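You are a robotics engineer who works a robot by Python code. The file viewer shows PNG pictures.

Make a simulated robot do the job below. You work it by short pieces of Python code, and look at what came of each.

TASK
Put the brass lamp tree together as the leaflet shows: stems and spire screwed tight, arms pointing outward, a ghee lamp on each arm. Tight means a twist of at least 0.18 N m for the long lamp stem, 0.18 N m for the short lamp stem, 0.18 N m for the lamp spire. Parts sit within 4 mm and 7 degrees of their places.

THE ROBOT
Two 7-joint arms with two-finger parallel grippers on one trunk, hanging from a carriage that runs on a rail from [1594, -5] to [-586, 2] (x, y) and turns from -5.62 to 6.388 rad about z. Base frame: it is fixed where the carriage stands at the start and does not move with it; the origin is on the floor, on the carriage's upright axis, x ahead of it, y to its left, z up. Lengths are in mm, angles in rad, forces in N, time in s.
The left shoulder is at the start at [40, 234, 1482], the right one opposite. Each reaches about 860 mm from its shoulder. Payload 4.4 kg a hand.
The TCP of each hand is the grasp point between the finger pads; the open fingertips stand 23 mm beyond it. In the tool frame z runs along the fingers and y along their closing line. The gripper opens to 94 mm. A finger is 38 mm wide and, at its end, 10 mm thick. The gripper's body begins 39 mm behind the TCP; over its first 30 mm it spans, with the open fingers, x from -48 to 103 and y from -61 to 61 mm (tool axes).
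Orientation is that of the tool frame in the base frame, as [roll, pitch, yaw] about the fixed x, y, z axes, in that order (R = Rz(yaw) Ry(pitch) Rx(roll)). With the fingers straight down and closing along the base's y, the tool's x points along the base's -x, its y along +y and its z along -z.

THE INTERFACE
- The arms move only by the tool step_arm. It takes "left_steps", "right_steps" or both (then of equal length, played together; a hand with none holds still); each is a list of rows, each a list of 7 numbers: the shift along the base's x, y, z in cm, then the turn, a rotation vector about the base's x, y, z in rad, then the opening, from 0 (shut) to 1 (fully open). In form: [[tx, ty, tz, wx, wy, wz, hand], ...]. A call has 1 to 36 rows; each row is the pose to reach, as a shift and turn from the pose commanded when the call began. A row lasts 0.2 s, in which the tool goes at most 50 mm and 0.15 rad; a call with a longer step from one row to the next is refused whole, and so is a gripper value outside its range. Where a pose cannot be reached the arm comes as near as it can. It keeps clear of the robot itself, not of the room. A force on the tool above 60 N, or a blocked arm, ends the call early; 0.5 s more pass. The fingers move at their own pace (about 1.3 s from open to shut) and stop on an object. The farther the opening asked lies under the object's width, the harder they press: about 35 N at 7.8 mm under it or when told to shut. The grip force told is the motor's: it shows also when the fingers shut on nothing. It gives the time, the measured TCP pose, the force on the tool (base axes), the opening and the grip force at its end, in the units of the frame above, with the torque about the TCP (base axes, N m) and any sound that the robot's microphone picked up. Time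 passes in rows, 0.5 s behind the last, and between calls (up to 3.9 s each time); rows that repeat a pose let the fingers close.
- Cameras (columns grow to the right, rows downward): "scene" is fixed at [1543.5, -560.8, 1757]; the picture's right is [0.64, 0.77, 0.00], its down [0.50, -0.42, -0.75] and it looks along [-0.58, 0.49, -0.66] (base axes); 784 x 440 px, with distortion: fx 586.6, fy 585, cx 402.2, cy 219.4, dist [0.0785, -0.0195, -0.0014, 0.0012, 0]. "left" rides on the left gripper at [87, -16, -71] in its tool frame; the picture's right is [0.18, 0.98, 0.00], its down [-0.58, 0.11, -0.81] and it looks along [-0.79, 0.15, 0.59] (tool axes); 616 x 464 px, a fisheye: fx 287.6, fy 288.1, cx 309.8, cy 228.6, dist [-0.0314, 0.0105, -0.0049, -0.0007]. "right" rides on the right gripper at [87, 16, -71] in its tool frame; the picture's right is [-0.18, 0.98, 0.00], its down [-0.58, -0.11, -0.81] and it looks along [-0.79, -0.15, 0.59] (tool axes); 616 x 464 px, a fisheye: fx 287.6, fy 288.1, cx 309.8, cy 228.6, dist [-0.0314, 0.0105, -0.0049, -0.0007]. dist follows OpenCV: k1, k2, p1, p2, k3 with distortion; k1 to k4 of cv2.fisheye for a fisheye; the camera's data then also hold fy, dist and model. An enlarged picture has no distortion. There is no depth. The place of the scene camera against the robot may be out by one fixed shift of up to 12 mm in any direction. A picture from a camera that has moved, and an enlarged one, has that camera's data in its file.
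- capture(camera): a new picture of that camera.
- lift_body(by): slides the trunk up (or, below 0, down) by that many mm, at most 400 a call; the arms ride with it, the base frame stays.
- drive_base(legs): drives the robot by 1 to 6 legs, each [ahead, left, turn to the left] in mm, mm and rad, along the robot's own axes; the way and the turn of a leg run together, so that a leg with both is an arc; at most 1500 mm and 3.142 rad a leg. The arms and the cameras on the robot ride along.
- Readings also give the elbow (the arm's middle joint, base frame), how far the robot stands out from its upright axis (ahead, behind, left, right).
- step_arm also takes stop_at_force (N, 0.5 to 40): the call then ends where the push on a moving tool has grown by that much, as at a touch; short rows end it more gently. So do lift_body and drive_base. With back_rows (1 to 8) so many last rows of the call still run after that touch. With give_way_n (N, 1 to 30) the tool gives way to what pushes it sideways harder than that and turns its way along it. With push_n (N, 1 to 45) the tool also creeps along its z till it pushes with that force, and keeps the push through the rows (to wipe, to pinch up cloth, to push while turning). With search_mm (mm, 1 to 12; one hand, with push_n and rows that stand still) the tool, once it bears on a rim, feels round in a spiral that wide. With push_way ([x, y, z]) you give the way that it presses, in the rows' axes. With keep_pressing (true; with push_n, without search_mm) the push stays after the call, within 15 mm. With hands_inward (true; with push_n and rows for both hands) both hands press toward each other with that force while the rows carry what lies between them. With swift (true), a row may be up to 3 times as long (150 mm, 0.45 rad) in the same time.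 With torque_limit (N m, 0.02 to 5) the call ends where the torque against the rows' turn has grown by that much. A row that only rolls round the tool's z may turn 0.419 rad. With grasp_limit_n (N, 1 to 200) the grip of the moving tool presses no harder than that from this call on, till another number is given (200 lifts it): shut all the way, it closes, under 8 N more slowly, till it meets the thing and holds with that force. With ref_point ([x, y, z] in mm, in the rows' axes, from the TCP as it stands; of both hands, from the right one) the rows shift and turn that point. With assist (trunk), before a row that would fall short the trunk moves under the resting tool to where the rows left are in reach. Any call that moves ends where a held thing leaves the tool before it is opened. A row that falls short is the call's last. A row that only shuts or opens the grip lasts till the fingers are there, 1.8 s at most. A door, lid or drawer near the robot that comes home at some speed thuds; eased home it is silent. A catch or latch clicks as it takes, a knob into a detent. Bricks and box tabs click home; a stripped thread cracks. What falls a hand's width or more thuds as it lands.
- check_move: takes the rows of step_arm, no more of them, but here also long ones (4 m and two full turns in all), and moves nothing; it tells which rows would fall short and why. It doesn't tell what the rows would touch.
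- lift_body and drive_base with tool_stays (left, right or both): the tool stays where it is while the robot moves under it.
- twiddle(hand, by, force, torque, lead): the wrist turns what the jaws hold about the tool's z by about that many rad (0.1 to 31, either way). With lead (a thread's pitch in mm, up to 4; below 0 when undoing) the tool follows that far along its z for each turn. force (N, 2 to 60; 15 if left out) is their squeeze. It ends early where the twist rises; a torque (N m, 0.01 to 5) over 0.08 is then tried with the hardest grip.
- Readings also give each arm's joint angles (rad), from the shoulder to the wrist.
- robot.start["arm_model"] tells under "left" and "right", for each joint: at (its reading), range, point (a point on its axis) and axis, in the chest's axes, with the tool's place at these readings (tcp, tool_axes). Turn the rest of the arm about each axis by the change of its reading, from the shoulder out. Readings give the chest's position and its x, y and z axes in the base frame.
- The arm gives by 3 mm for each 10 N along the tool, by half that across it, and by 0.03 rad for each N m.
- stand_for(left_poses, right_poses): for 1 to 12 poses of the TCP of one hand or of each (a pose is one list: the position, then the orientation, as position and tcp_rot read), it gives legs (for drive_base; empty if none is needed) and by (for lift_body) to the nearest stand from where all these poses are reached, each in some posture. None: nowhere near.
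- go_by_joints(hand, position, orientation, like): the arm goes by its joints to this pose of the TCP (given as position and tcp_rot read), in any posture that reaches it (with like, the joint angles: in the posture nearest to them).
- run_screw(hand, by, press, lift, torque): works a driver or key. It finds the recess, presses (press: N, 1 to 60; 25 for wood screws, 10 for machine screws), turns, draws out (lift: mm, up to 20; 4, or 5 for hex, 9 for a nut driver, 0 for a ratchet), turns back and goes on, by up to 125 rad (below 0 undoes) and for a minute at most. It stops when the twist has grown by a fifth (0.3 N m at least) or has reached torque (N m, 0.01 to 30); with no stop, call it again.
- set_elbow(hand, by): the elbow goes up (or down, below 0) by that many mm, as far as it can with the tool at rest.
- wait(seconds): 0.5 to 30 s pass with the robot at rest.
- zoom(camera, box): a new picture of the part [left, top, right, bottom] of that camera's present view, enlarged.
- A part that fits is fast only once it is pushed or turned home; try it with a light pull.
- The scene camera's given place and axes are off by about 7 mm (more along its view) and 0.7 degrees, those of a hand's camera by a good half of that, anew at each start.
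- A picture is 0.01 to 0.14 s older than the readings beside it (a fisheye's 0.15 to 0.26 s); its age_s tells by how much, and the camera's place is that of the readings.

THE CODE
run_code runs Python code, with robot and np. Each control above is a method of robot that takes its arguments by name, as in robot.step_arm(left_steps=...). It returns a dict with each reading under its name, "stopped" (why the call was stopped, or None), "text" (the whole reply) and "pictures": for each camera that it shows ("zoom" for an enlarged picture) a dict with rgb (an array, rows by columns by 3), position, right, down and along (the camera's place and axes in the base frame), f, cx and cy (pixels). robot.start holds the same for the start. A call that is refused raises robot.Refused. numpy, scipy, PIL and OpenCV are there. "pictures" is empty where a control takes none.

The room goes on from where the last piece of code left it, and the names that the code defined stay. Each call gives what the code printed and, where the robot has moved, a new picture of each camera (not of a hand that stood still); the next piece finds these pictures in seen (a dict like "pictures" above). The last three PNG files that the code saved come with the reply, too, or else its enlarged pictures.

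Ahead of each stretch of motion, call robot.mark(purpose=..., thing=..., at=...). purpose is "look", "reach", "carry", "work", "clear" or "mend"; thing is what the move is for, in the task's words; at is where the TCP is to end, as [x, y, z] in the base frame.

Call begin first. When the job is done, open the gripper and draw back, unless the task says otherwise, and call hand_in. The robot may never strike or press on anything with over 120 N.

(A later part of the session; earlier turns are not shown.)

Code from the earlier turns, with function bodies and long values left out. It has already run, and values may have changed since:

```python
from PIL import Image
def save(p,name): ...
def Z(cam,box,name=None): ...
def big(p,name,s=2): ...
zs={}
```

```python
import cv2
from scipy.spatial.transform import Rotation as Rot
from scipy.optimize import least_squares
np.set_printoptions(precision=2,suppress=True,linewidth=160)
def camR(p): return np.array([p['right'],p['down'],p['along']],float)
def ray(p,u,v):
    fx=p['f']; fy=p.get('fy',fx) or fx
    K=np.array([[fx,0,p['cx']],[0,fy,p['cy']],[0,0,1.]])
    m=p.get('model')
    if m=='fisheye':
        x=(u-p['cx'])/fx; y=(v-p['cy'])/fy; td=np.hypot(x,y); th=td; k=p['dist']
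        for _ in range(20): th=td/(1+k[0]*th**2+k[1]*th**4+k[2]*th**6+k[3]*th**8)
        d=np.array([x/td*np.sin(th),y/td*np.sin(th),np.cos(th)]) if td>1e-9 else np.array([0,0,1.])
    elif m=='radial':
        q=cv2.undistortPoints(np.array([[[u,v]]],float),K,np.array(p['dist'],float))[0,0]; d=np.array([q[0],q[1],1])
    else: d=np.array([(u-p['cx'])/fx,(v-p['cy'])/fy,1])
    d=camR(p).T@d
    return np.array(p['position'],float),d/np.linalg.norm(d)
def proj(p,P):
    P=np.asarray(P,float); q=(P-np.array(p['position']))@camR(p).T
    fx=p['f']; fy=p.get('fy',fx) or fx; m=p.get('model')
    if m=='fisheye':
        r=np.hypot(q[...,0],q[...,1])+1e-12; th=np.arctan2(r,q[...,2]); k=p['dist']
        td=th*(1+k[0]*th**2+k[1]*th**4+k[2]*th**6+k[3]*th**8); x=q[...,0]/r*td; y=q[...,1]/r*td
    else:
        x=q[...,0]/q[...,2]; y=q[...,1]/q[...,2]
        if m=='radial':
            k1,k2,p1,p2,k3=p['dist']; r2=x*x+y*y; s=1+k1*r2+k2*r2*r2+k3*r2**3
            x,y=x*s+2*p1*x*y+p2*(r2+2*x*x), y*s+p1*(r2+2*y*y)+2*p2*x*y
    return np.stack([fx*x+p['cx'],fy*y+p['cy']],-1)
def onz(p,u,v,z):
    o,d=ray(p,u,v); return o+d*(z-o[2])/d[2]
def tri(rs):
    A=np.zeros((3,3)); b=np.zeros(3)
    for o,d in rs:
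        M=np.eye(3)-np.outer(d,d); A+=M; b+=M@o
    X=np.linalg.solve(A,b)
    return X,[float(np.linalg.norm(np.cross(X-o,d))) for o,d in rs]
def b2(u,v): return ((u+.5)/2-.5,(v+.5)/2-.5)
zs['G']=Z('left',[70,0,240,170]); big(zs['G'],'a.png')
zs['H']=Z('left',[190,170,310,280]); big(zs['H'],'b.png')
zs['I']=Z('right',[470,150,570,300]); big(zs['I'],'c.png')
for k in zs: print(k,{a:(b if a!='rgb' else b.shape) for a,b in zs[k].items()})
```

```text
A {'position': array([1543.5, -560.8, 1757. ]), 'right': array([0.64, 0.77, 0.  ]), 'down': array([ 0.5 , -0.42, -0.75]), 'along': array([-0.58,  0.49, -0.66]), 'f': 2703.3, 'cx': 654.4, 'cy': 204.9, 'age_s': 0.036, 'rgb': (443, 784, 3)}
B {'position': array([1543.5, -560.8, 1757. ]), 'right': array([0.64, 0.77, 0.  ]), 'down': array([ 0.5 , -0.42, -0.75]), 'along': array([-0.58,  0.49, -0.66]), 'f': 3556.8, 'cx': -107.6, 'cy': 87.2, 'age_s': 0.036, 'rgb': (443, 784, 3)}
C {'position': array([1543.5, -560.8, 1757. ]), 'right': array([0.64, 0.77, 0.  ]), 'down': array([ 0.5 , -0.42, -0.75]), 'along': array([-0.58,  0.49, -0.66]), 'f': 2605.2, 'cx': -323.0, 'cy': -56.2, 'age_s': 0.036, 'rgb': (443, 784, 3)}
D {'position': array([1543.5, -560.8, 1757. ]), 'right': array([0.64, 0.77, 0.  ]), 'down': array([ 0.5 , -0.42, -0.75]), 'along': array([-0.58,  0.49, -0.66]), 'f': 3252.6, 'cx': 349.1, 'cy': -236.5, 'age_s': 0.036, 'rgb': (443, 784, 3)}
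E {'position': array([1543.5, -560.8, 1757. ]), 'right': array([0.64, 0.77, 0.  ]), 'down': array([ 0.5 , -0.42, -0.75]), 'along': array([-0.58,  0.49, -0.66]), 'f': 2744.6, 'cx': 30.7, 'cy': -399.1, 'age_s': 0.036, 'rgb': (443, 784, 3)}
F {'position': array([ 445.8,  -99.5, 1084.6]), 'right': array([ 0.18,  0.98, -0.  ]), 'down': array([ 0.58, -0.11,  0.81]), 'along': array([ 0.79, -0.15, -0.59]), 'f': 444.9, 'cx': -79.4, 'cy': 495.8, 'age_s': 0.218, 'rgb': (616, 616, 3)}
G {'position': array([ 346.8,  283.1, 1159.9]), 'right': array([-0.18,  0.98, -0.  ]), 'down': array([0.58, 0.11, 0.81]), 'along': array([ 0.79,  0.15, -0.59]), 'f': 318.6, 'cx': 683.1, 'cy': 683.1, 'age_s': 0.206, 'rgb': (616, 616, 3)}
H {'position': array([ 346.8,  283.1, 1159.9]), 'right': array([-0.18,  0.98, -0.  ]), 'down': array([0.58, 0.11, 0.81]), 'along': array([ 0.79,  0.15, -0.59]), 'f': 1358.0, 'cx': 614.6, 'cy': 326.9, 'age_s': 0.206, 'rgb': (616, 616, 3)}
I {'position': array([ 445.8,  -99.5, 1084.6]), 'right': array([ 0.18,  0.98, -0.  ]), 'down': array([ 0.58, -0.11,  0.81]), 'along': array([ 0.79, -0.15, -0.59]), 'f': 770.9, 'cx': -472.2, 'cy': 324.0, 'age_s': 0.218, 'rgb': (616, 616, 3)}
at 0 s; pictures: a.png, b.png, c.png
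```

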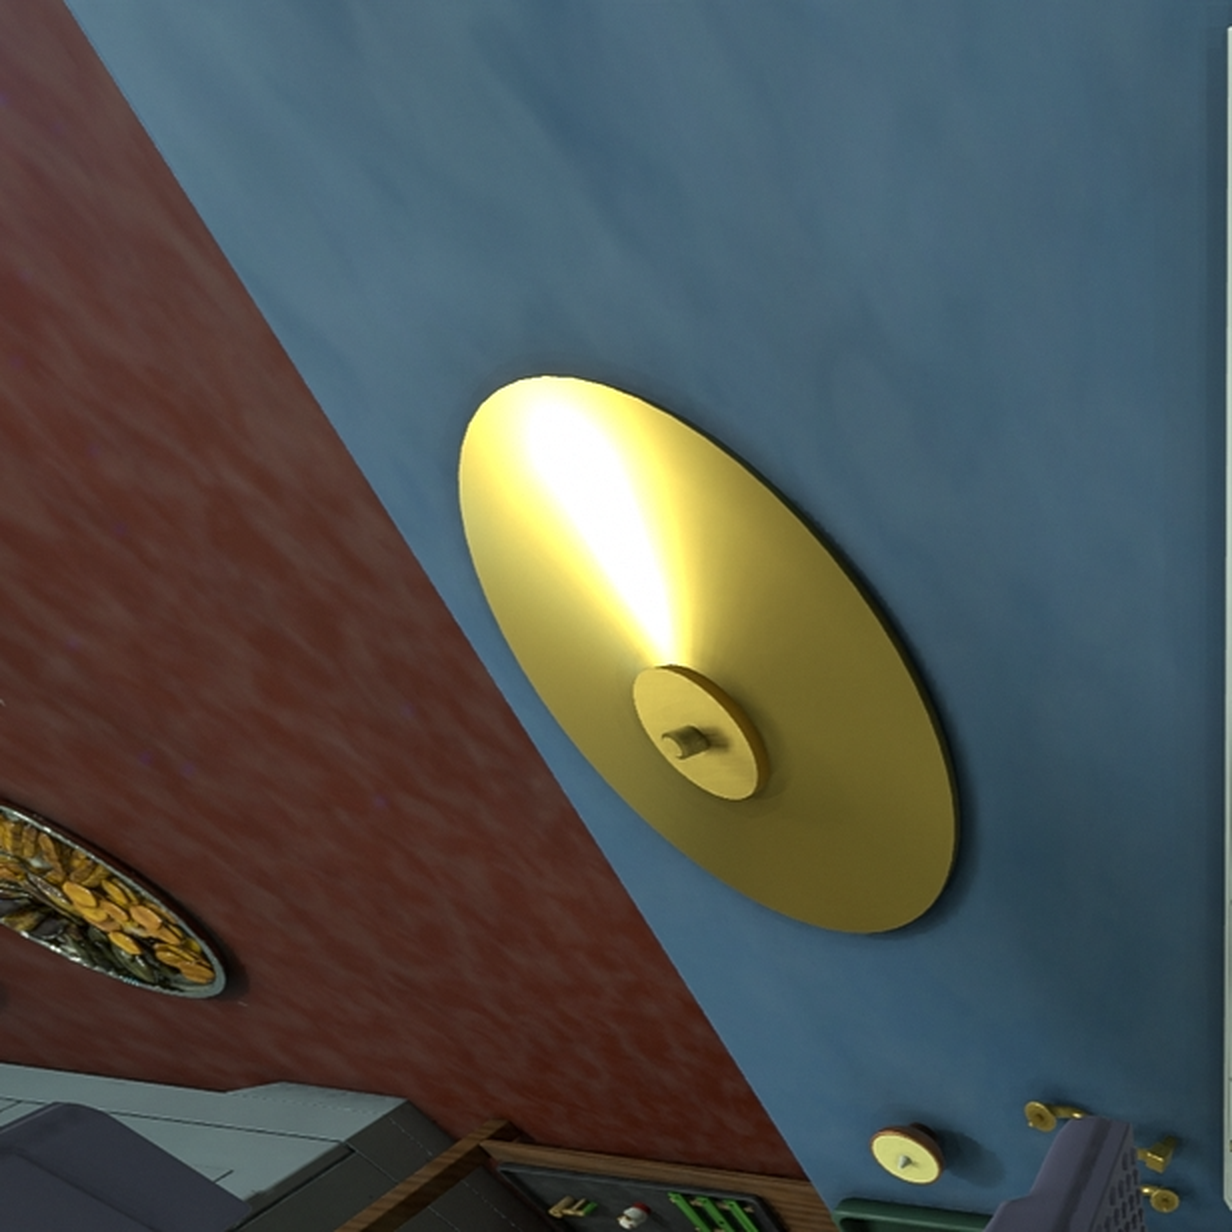

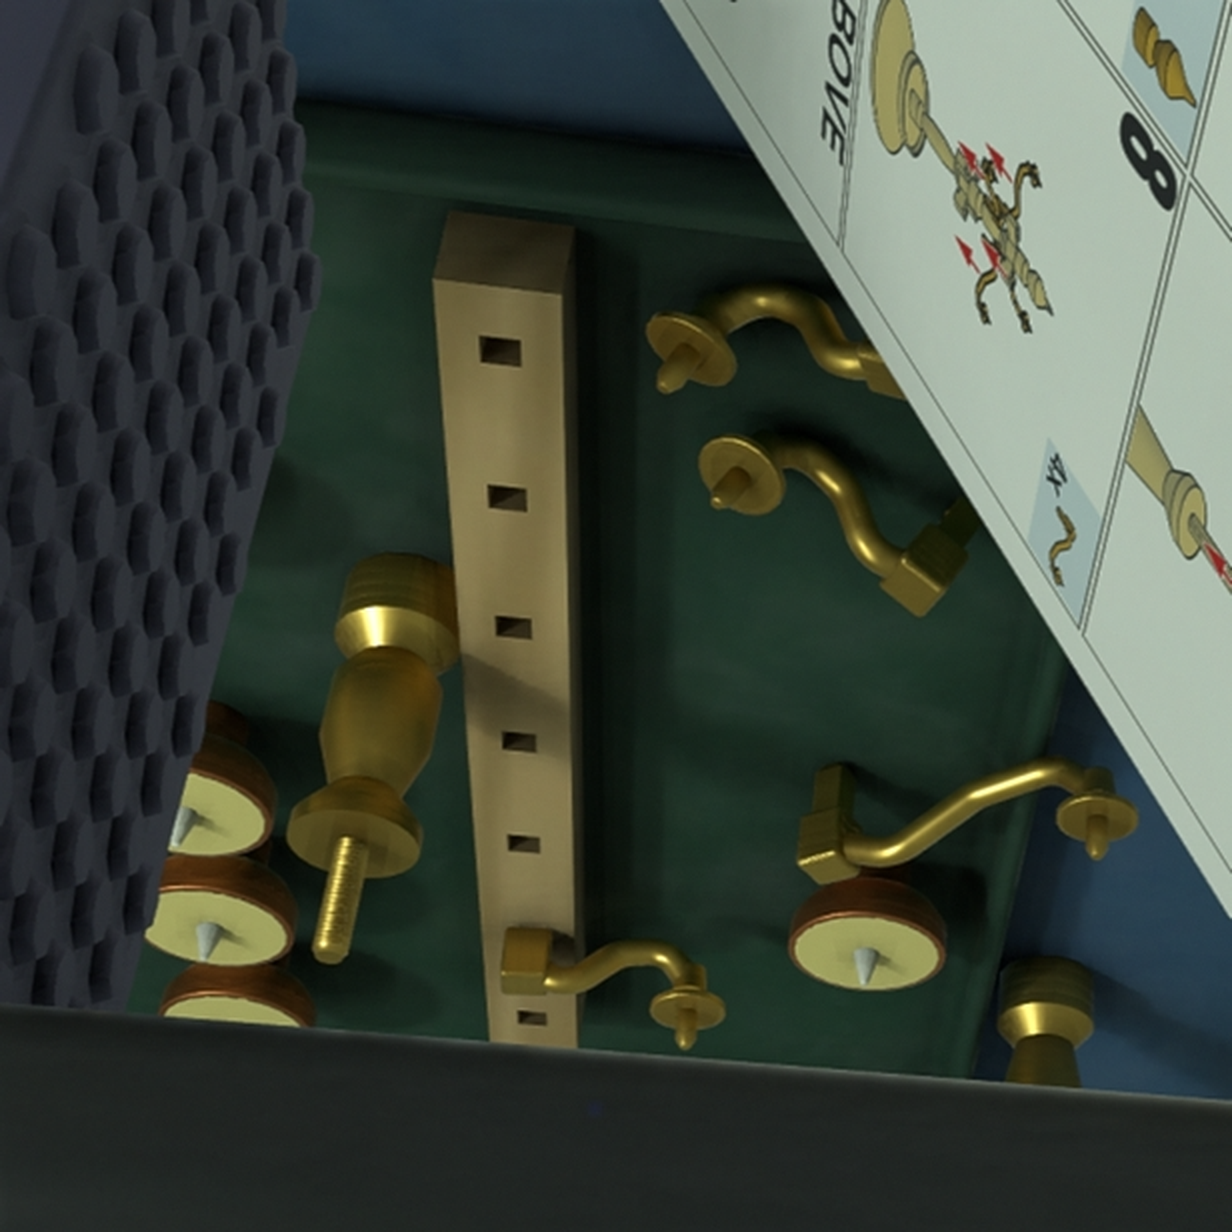

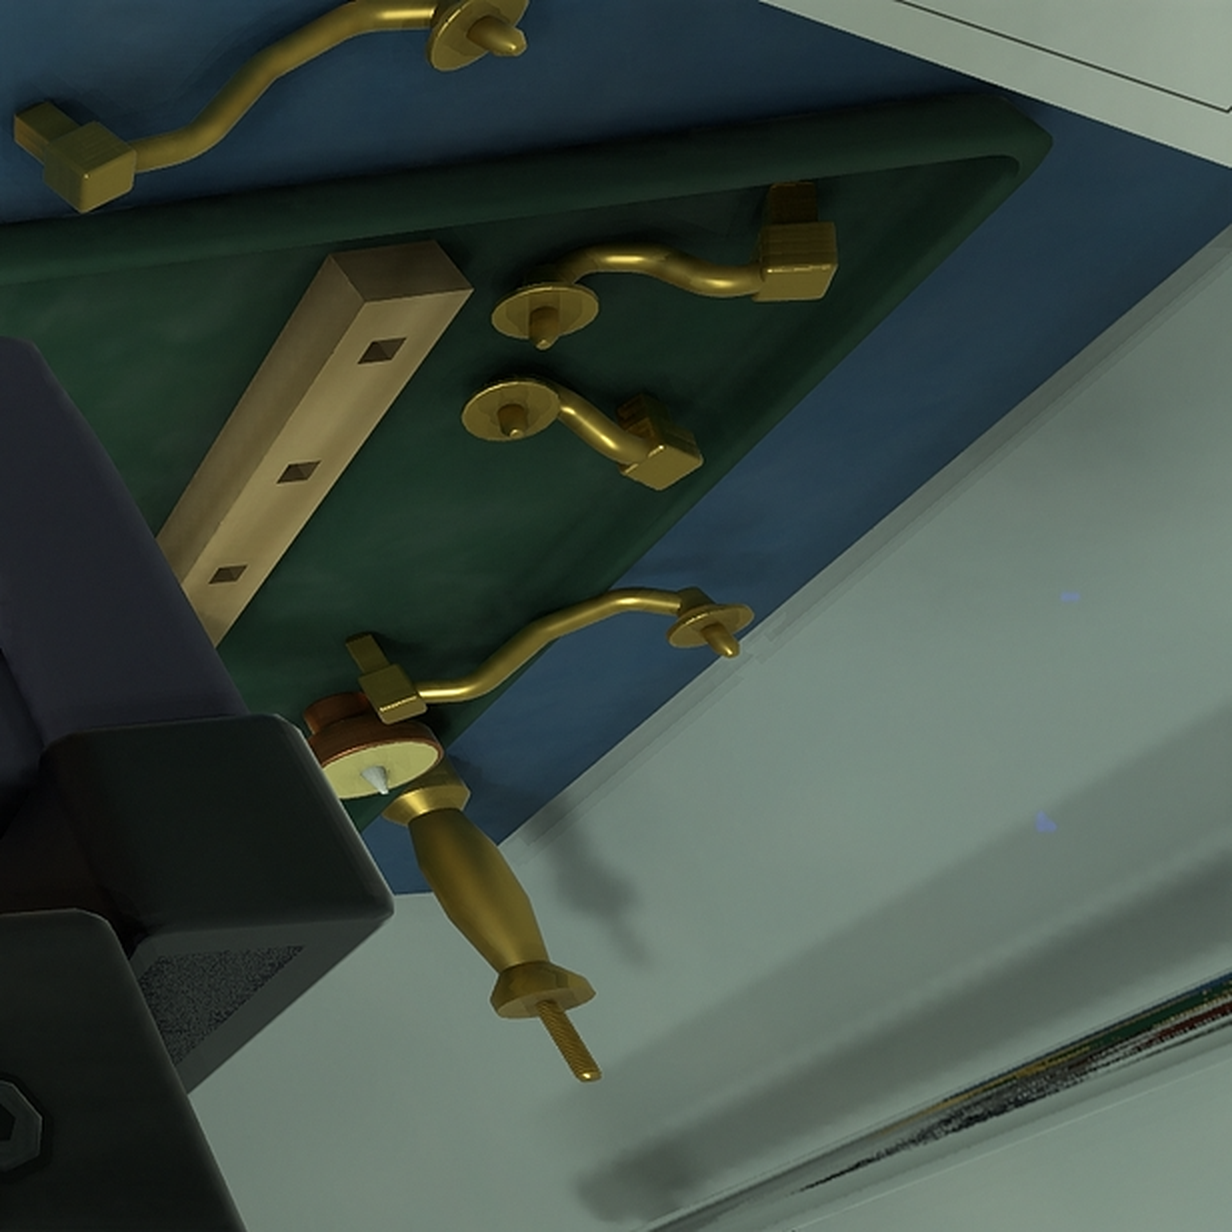

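```python
obs={
'base_stud':[('A',393,205),('G',675,745)],
'lamp1_wick':[('A',858,679),('F',214,700),('G',901,1166)],
'L1_pin':[('A',1036,463),('F',511,540),('G',1030,1125)],
'L2_pin':[('A',1411,438),('F',688,647),('I',522,48)],
'h1':[('B',312,430),('F',606,819),('H',500,351),('I',382,351)],
'h2':[('B',485,560),('F',558,890),('H',507,498),('I',297,472)],
'h3':[('F',517,949),('H',513,628),('I',228,574)],
'h4':[('B',853,836),('C',137,372),('H',519,742)],
'h5':[('C',280,480),('H',523,843)],
'h7':[('C',587,710),('H',532,1018)],
'S1_pin':[('B',430,323),('H',666,386),('I',543,343)],
'S2_pin':[('B',600,390),('H',716,502),('I',515,431)],
'L3_pin':[('B',1312,340),('H',1097,854),('I',732,652)],
'sstem_stud':[('B',652,487),('H',330,952)],
'lstem_stud':[('C',1043,93),('I',590,1076)],
'dish_hole':[('D',500,345),('F',124,908)],
'hub4':[('D',980,637),('F',144,1033)],
'hub3':[('E',638,439),('F',131,1113)],
'lampB_wick':[('C',615,312),('H',864,984),('I',385,792)],
'S3_pin':[('C',571,415),('H',685,1044)],
'leaf_corner':[('A',1528,444),('F',769,595)],
'rack_c1':[('B',198,411),('H',433,278),('I',366,301)],
'rack_c2':[('B',292,353),('H',562,293),('I',473,289)],
}
for k,v in obs.items():
    X,e=tri([ray(zs[c],*b2(u,w)) for c,u,w in v]); print(k,X,np.round(e,1))
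```

```text
base_stud [459.82   9.77 792.91] [0.2 0.2]
lamp1_wick [687.17   6.45 776.2 ] [1.6 2.8 2.3]
L1_pin [642.22 100.99 768.35] [2.7 4.2 3. ]
L2_pin [701.82 184.56 771.75] [2.5 1.4 1.1]
h1 [801.42 205.79 764.87] [2.2 1.7 3.8 2.4]
h2 [851.66 205.71 764.87] [2.  2.  4.  2.1]
h3 [906.92 207.95 761.55] [1.4 2.8 1.5]
h4 [948.99 207.82 762.69] [0.8 0.7 1.5]
h5 [999.15 208.26 762.73] [0.8 0.8]
h7 [1099.59  208.92  762.81] [0.6 0.6]
S1_pin [798.11 241.65 770.91] [2.1 3.4 3.4]
S2_pin [835.08 253.68 770.96] [1.8 3.1 3.1]
L3_pin [932.74 355.02 792.78] [1.7 3.5 3.8]
sstem_stud [914.22 179.37 847.74] [1.5 1.5]
lstem_stud [1095.36  357.82  875.5 ] [1.6 1.6]
dish_hole [833.77 -16.52 759.14] [1.2 1.2]
hub4 [956.37   4.08 764.01] [0.3 0.3]
hub3 [1066.6     4.23  764.14] [0.2 0.2]
lampB_wick [1027.84  302.4   783.27] [1.5 3.4 3.6]
S3_pin [1048.26  256.89  793.76] [0.7 0.7]
leaf_corner [703.47 226.67 745.82] [1.6 1.6]
rack_c1 [780.93 193.11 763.78] [2.3 2.8 3. ]
rack_c2 [780.92 219.26 763.97] [2.1 3.2 3.4]
at 0 s; pictures: none, as the robot has not moved
```

```python
from PIL import ImageDraw
S0=robot.start['pictures']
def ortho(p,x0,x1,y0,y1,z,res,name=None,grid=50):
    xs=np.arange(x0,x1,res); ys=np.arange(y1,y0,-res)
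    X,Y=np.meshgrid(xs,ys); P=np.stack([X,Y,np.full_like(X,z,dtype=float)],-1)
    uv=proj(p,P).astype(np.float32)
    im=cv2.remap(p['rgb'],uv[...,0],uv[...,1],cv2.INTER_CUBIC)
    im=Image.fromarray(im); d=ImageDraw.Draw(im)
    if grid:
        for x in np.arange(np.ceil(x0/grid)*grid,x1,grid):
            d.line([((x-x0)/res,0),((x-x0)/res,8)],fill=(255,255,255)); d.text(((x-x0)/res+2,8),str(int(x)),fill=(255,255,255))
            for y in np.arange(np.ceil(y0/grid)*grid,y1,grid):
                u,v=(x-x0)/res,(y1-y)/res; d.line([(u-2,v),(u+2,v)],fill=(255,80,80)); d.line([(u,v-2),(u,v+2)],fill=(255,80,80))
        for y in np.arange(np.ceil(y0/grid)*grid,y1,grid): d.text((2,(y1-y)/res-5),str(int(y)),fill=(255,255,255))
    if name: im.save(name)
    return im
zs['W']=Z('scene',[220,130,680,440])
ortho(zs['W'],280,1300,-150,480,743,0.7,'a.png')
zs['R']=Z('scene',[440,100,720,280]); big(zs['R'],'b.png')
zs['R2']=Z('right',[490,180,616,350]); big(zs['R2'],'c.png')
```

```text
at 0 s; pictures: a.png, b.png, c.png
```

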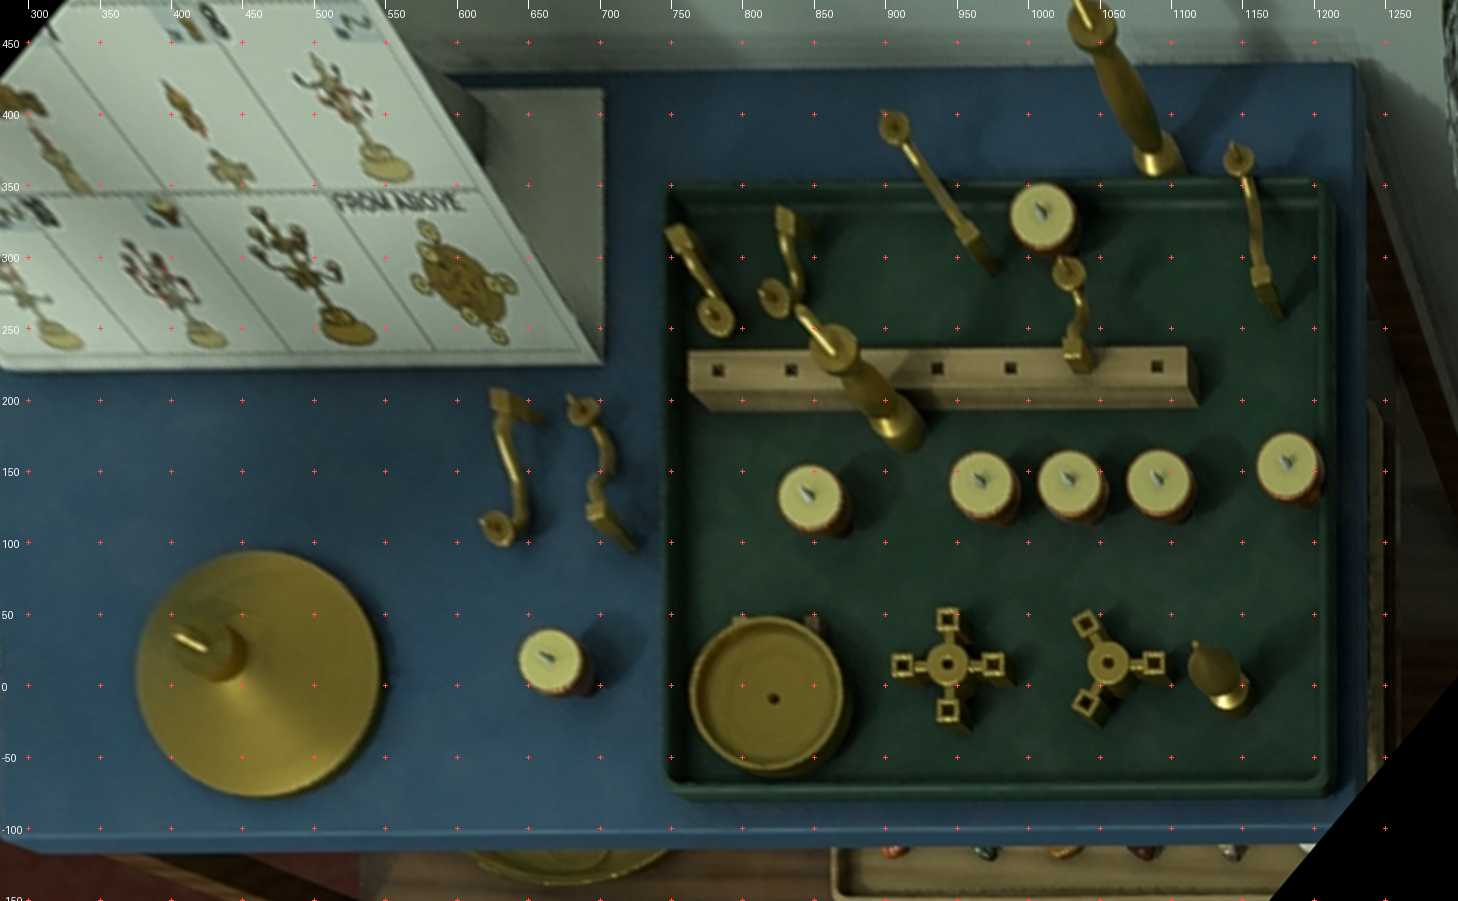

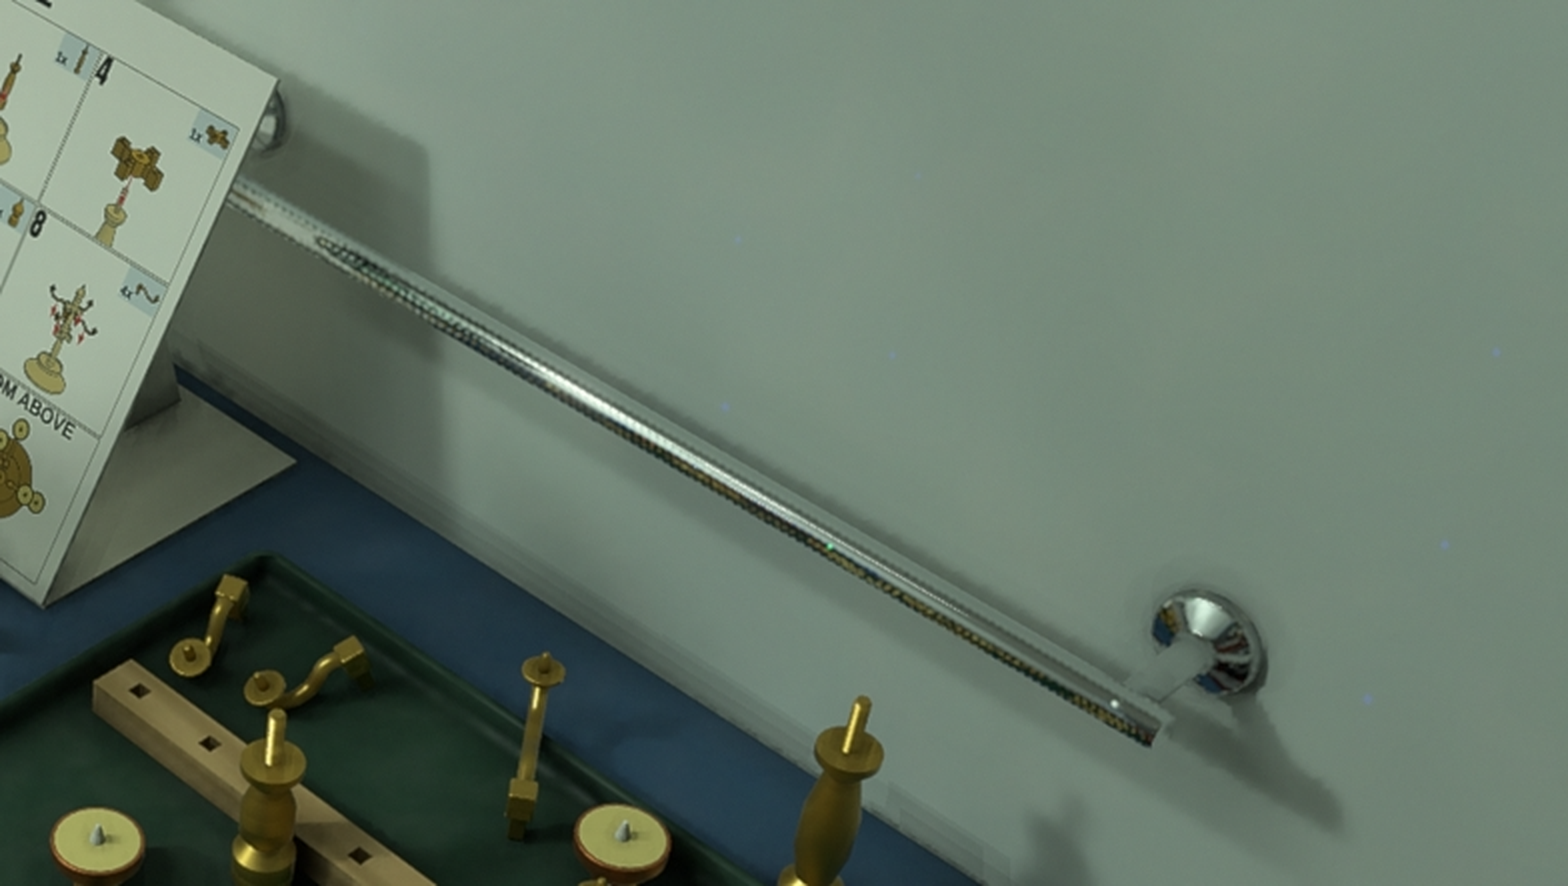

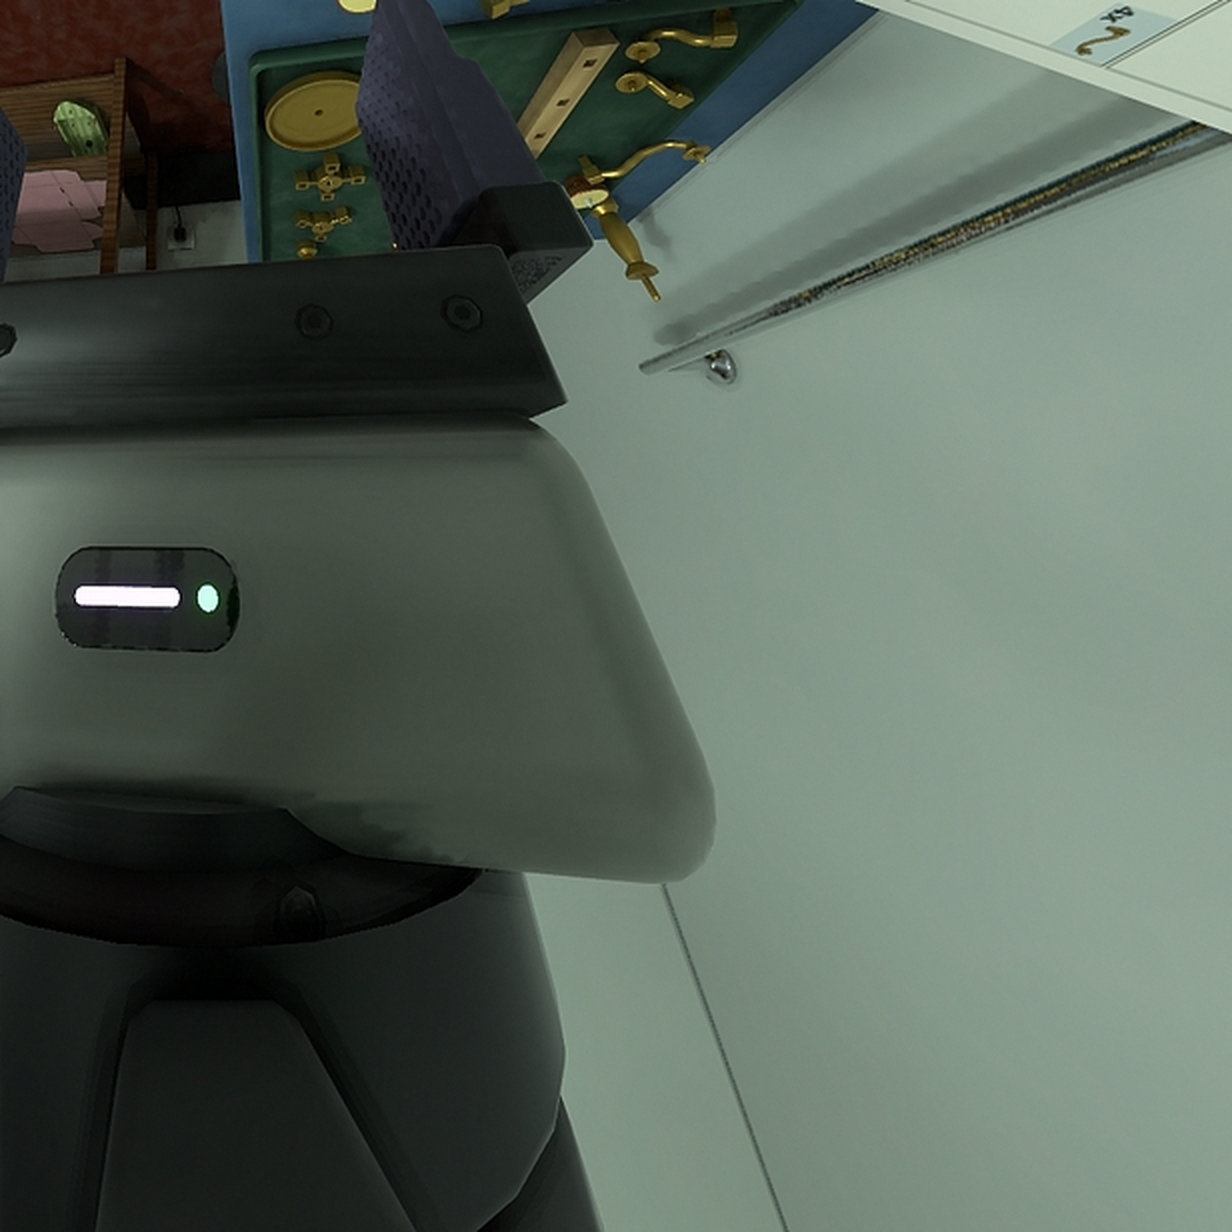

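```python
print('rail end',tri([ray(zs['R'],*b2(1160,728)),ray(zs['R2'],*b2(643,368))]))
print('rail mount',tri([ray(zs['R'],*b2(1210,642)),ray(zs['R2'],*b2(722,367))]))
print('leaf top',tri([ray(zs['R'],*b2(279,80)),ray(S0['left'],345,279)]))
o,d=ray(zs['R'],*b2(279,80)); print(o+d*(703-o[0])/d[0])
AM=robot.start['arm_model']
def fk(side,q,allp=False):
    m=AM[side]; R=np.eye(3); t=np.zeros(3); pts=[]; axs=[]
    for i in range(7):
        p=np.array(m['point'][i]); a=np.array(m['axis'][i]); a=a/np.linalg.norm(a)
        pts.append(R@p+t); axs.append(R@a)
        Ri=Rot.from_rotvec(a*(q[i]-m['at'][i])).as_matrix()
        t=t+R@(p-Ri@p); R=R@Ri
    P=R@np.array(m['tcp'])+t; Rt=R@np.array(m['tool_axes']).T
    return (P,Rt,np.array(pts),np.array(axs)) if allp else (P,Rt)
for s in ('left','right'):
    print(s,fk(s,np.zeros(7),True))
r=robot.stand_for(right_poses=[[460,10,790,np.pi,0,np.pi],[460,10,1080,np.pi,0,np.pi],[1095,358,850,np.pi,0,-np.pi/2],[1190,130,775,np.pi,0,np.pi],[830,-16,770,np.pi,0,np.pi]]); print(r)
r=robot.stand_for(left_poses=[[460,10,790,np.pi,0,np.pi],[460,10,1080,np.pi,0,np.pi],[1095,358,850,np.pi,0,-np.pi/2],[1190,130,775,np.pi,0,np.pi],[830,-16,770,np.pi,0,np.pi]]); print(r)
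```

```text
rail end (array([1211.67,  381.08,  926.25]), [4.713840834450627, 4.7138408344503135])
rail mount (array([1194.  ,  449.6 ,  928.64]), [0.48857653464195966, 0.48857653464210965])
leaf top (array([682.45, 395.21, 988.39]), [1.0389161402795213, 1.0389161402791787])
[ 703.    373.25 1007.32]
left (array([  40.07,  234.31, -861.9 ]), array([[-1.,  0.,  0.],
       [ 0.,  1., -0.],
       [-0., -0., -1.]]), array([[  40.  ,  161.4 ,    0.  ],
       [  40.  ,  234.3 ,    0.  ],
       [  40.  ,  234.32, -112.39],
       [  71.29,  234.31, -374.45],
       [  40.02,  234.34, -478.63],
       [  40.03,  234.33, -699.9 ],
       [  40.04,  234.32, -754.9 ]]), array([[ 0., -1.,  0.],
       [ 1.,  0.,  0.],
       [-0.,  0.,  1.],
       [ 0., -1.,  0.],
       [-0.,  0.,  1.],
       [-0., -1.,  0.],
       [-0.,  0.,  1.]]))
right (array([  40.03, -234.31, -862.  ]), array([[-1.,  0., -0.],
       [ 0.,  1.,  0.],
       [ 0.,  0., -1.]]), array([[  40.  , -161.4 ,    0.  ],
       [  40.  , -234.4 ,    0.  ],
       [  40.01, -234.31, -112.32],
       [  71.21, -234.35, -374.47],
       [  39.96, -234.34, -478.71],
       [  39.96, -234.31, -700.  ],
       [  39.97, -234.28, -755.  ]]), array([[ 0., -1.,  0.],
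       [-1.,  0., -0.],
       [ 0.,  0., -1.],
       [ 0., -1., -0.],
       [ 0.,  0., -1.],
       [-0., -1., -0.],
       [-0.,  0., -1.]]))
{'stopped': None, 'text': 'legs: [[750.0, -2.3, 0.0], [0.0, 0.0, 0.524]]\nby: -200.0', 'legs': [[750.0, -2.3, 0.0], [0.0, 0.0, 0.524]], 'by': -200.0, 'pictures': {}}
{'stopped': None, 'text': 'legs: [[750.0, -2.3, 0.0]]\nby: -200.0', 'legs': [[750.0, -2.3, 0.0]], 'by': -200.0, 'pictures': {}}
at 0 s; pictures: scene
```

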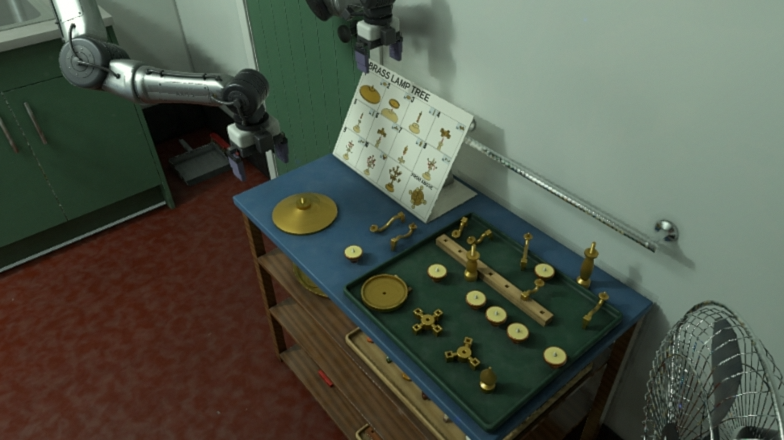

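```python
zs['g1']=Z('scene',[195,65,315,185]); big(zs['g1'],'a.png')
zs['g2']=Z('scene',[295,0,425,80]); big(zs['g2'],'b.png')
zs['g3']=Z('right',[130,130,520,330]); big(zs['g3'],'c.png')
```

```text
at 0 s; pictures: a.png, b.png, c.png
```

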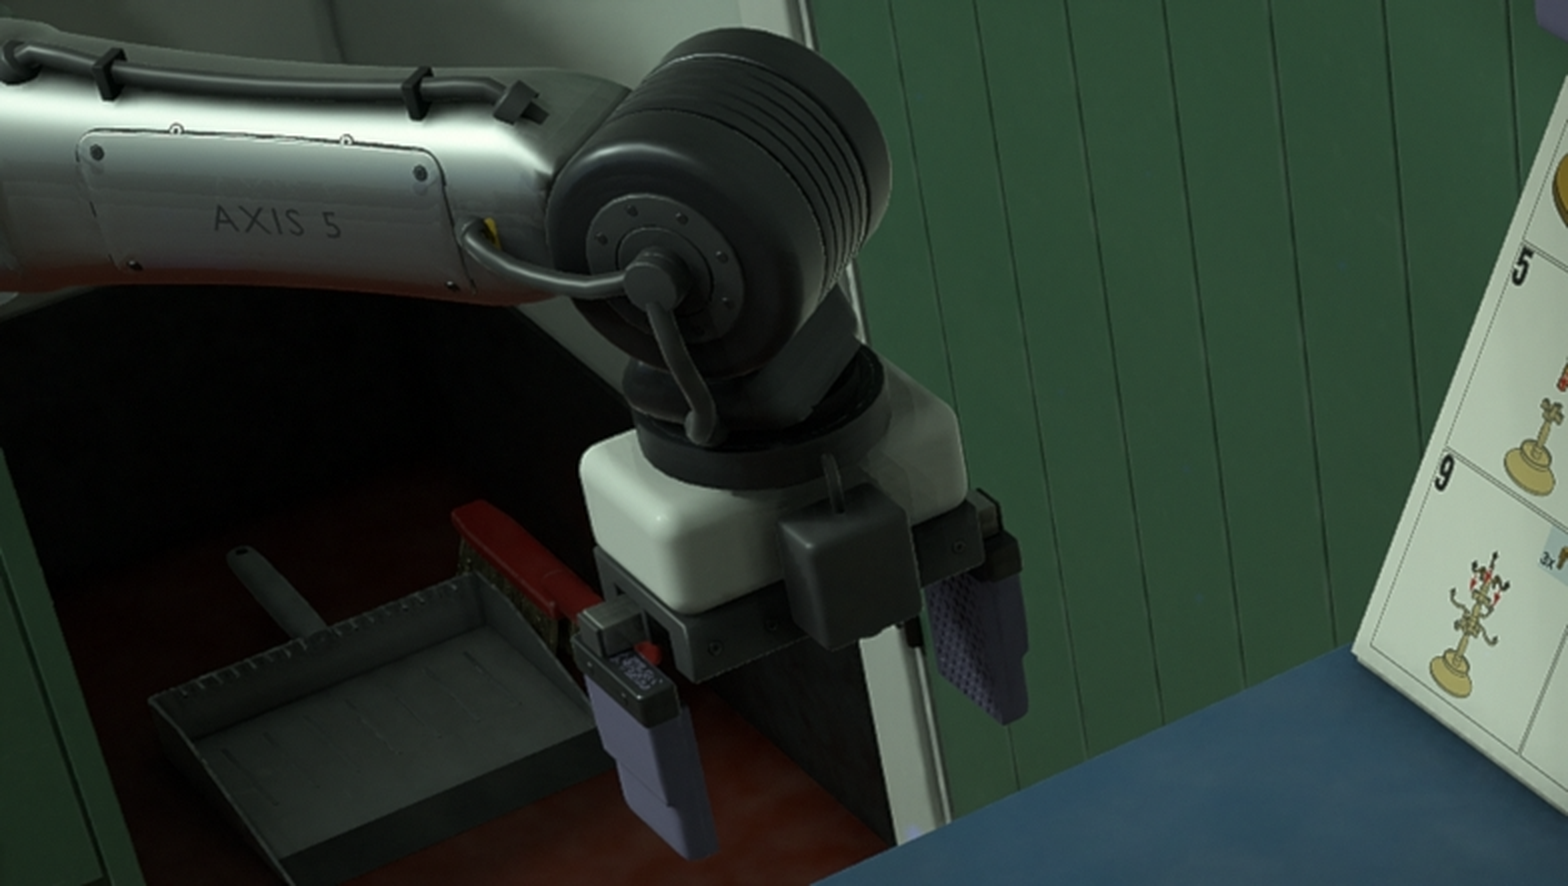

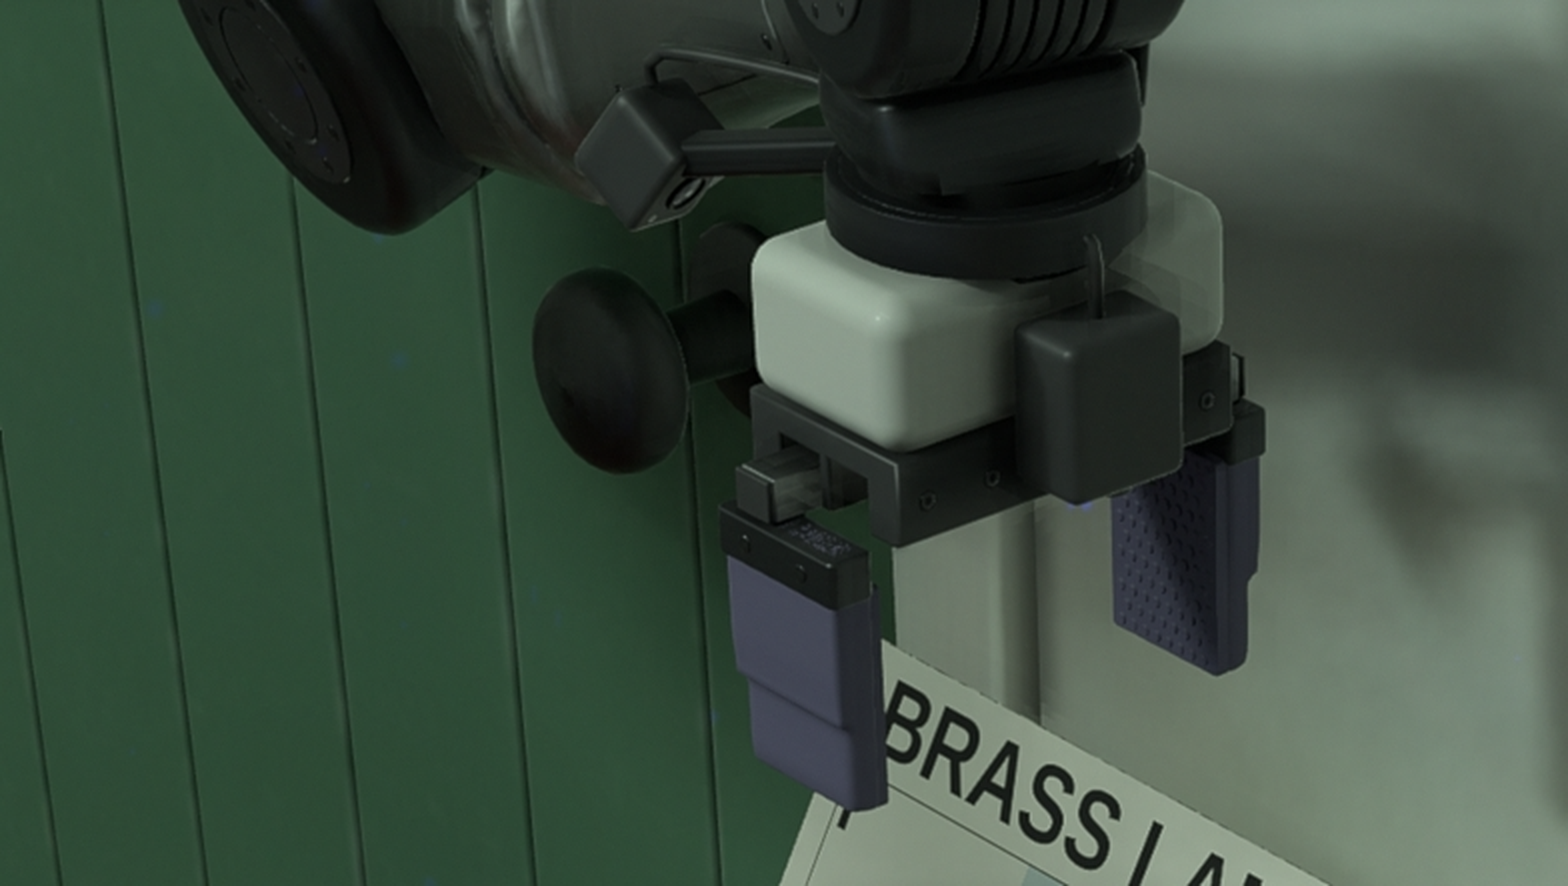

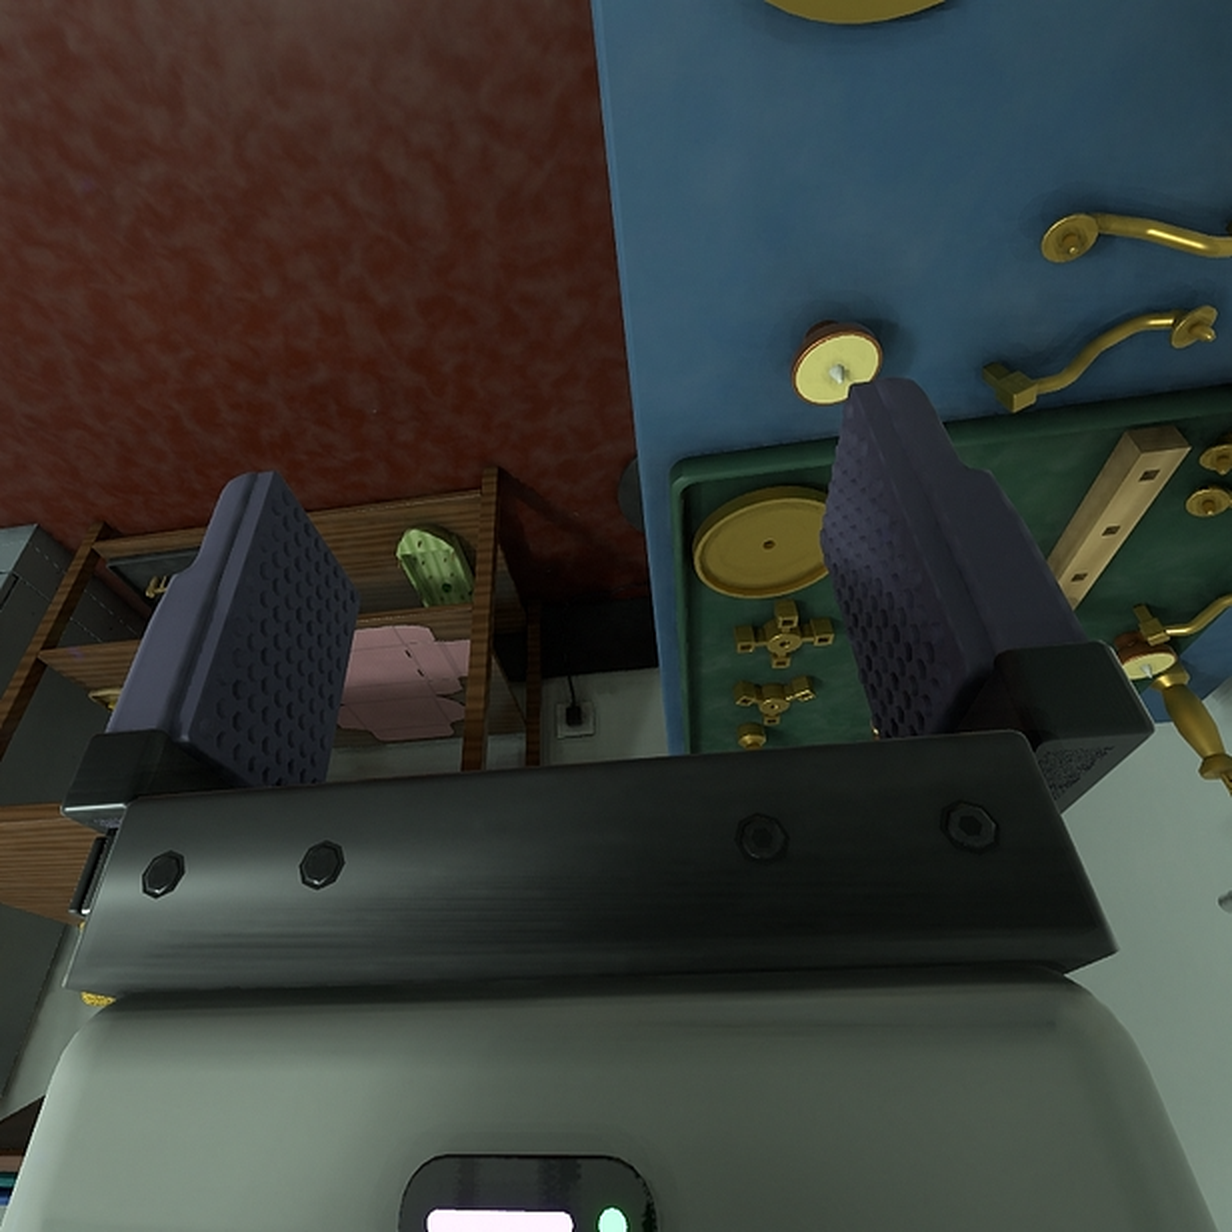

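```python
camof={k:('scene' if abs(zs[k]['position'][0]-1543.5)<1 else ('left' if zs[k]['position'][1]>0 else 'right')) for k in zs}
def adj(p,dx):
    q=dict(p); R=Rot.from_rotvec(dx[3:]).as_matrix()
    q['position']=np.array(p['position'])+dx[:3]
    for k in('right','down','along'): q[k]=R@np.array(p[k])
    return q
names=list(obs); X0=np.array([tri([ray(zs[c],*b2(u,w)) for c,u,w in obs[k]])[0] for k in names])
ci={'scene':0,'left':1,'right':2}; sig=np.array([[6,6,6,.007,.007,.007],[2.5,2.5,2.5,.004,.004,.004],[2.5,2.5,2.5,.004,.004,.004]])
def res(x):
    C=x[:18].reshape(3,6)*sig; P=x[18:].reshape(-1,3); out=[x[:18]]
    for i,k in enumerate(names):
        for c,u,w in obs[k]:
            out.append((proj(adj(zs[c],C[ci[camof[c]]]),P[i])-b2(u,w))/1.0)
    return np.concatenate(out)
s=least_squares(res,np.r_[np.zeros(18),X0.ravel()],loss='soft_l1')
C0=s.x[:18].reshape(3,6)*sig; print(C0*[1,1,1,57.3,57.3,57.3]); P0=dict(zip(names,s.x[18:].reshape(-1,3)))
for k in names: print(k,P0[k])
print(np.sqrt(np.mean(s.fun[18:]**2)))
```

```text
[[ 2.67  2.07 -0.22 -0.18  0.37 -0.32]
 [ 2.2  -0.45  0.52  0.02 -0.07 -0.08]
 [-3.71  0.1  -0.48  0.03 -0.11  0.23]]
base_stud [460.44  13.89 799.2 ]
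lamp1_wick [685.23   8.84 779.02]
L1_pin [640.83 102.89 771.01]
L2_pin [699.46 189.04 769.96]
h1 [799.67 207.87 765.88]
h2 [849.96 207.8  765.72]
h3 [900.15 207.9  765.76]
h4 [950.3  207.95 765.55]
h5 [1000.39  207.88  765.31]
h7 [1100.87  208.05  765.13]
S1_pin [797.17 243.39 772.36]
S2_pin [834.28 255.37 772.36]
L3_pin [932.54 356.78 793.64]
sstem_stud [915.59 179.61 850.27]
lstem_stud [1095.71  363.32  873.78]
dish_hole [831.24 -13.55 759.24]
hub4 [954.48   7.08 763.76]
hub3 [1065.1     6.95  763.66]
lampB_wick [1027.55  303.9   784.12]
S3_pin [1050.06  256.18  795.98]
leaf_corner [701.09 231.82 744.11]
rack_c1 [779.73 194.85 765.46]
rack_c2 [779.83 220.99 765.54]
0.28518775688315107
at 0 s; pictures: none, as the robot has not moved
```

```python
def zoomat(cam,P,half,corr=None,base=None):
    b=base if base is not None else S0[cam]
    if corr is not None: b=corr(b)
    u,v=proj(b,P); H,W=b['rgb'].shape[:2]
    hw=half*(1.77 if cam=='scene' else 1)
    box=[max(0,u-hw),max(0,v-half),min(W,u+hw),min(H,v+half)]
    p=Z(cam,[int(round(x)) for x in box])
    return corr(p) if corr is not None else p
cS=lambda p: adj(p,C0[0])
def planeview(p,O,e1,e2,a0,a1,b0,b1,res,grid=10,lab=(0,0),gain=1.6):
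    A,B=np.meshgrid(np.arange(a0,a1,res),np.arange(b1,b0,-res))
    P=np.asarray(O,float)+A[...,None]*np.asarray(e1)+B[...,None]*np.asarray(e2)
    uv=proj(p,P).astype(np.float32)
    im=cv2.remap(p['rgb'],uv[...,0],uv[...,1],cv2.INTER_CUBIC)
    im=(255*(im/255.)**(1/gain)).astype(np.uint8)
    im=Image.fromarray(im); d=ImageDraw.Draw(im)
    if grid:
        for a in np.arange(np.ceil((a0+lab[0])/grid)*grid-lab[0],a1,grid):
            d.text(((a-a0)/res-6,2),'%g'%round(a+lab[0],1),fill=(255,255,255))
            for b in np.arange(np.ceil((b0+lab[1])/grid)*grid-lab[1],b1,grid):
                u,v=(a-a0)/res,(b1-b)/res; d.line([(u-2,v),(u+2,v)],fill=(255,40,40)); d.line([(u,v-2),(u,v+2)],fill=(255,40,40))
        for b in np.arange(np.ceil((b0+lab[1])/grid)*grid-lab[1],b1,grid): d.text((2,(b1-b)/res-5),'%g'%round(b+lab[1],1),fill=(255,255,255))
    return im
def side(p,xy,w,z0,z1,res,grid=10):
    d=np.array(xy[:2])-p['position'][:2]; d/=np.linalg.norm(d)
    return planeview(p,[xy[0],xy[1],0],[d[1],-d[0],0],[0,0,1],-w,w,z0,z1,res,grid)
def hcat(ims,name=None):
    W=sum(i.width for i in ims); H=max(i.height for i in ims); o=Image.new('RGB',(W,H)); x=0
    for i in ims: o.paste(i,(x,0)); x+=i.width
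    if name: o.save(name)
    return o
def vcat(ims,name=None):
    W=max(i.width for i in ims); H=sum(i.height for i in ims); o=Image.new('RGB',(W,H)); y=0
    for i in ims: o.paste(i,(0,y)); y+=i.height
    if name: o.save(name)
    return o
sz={}
sz['ls']=zoomat('scene',[1095.7,363.3,805],36,cS); sz['ss']=zoomat('scene',[915.6,179.6,795],36,cS); sz['sp']=zoomat('scene',[1143,-3,775],36,cS); sz['l1']=zoomat('scene',[685,9,760],36,cS)
sz['base']=zoomat('scene',[460,14,770],36,cS); sz['dish']=zoomat('scene',[831,-13,760],36,cS); sz['h4']=zoomat('scene',[954,7,760],36,cS); sz['h3']=zoomat('scene',[1065,7,760],36,cS)
print(onz(cS(zs['E']),*b2(876,585),815))
hcat([side(sz['ls'],P0['lstem_stud'],30,720,885,.17),side(sz['ss'],P0['sstem_stud'],30,720,885,.17),side(sz['sp'],[1143,-3],30,720,885,.17),side(sz['l1'],P0['lamp1_wick'],30,720,885,.17)],'a.png')
hcat([side(sz['base'],P0['base_stud'],95,680,830,.2),side(sz['dish'],P0['dish_hole'],60,680,830,.2)],'b.png')
def top(p,c,w,z,res,grid=10,h=None):
    h=h or w
    return planeview(p,[c[0],c[1],z],[1,0,0],[0,1,0],-w,w,-h,h,res,grid,lab=(c[0],c[1]))
hcat([top(sz['h4'],P0['hub4'],50,763.7,.13),top(sz['h3'],P0['hub3'],50,763.7,.13)],'c.png')
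```

```text
[1146.93  -11.04  815.  ]
at 0 s; pictures: a.png, b.png, c.png
```

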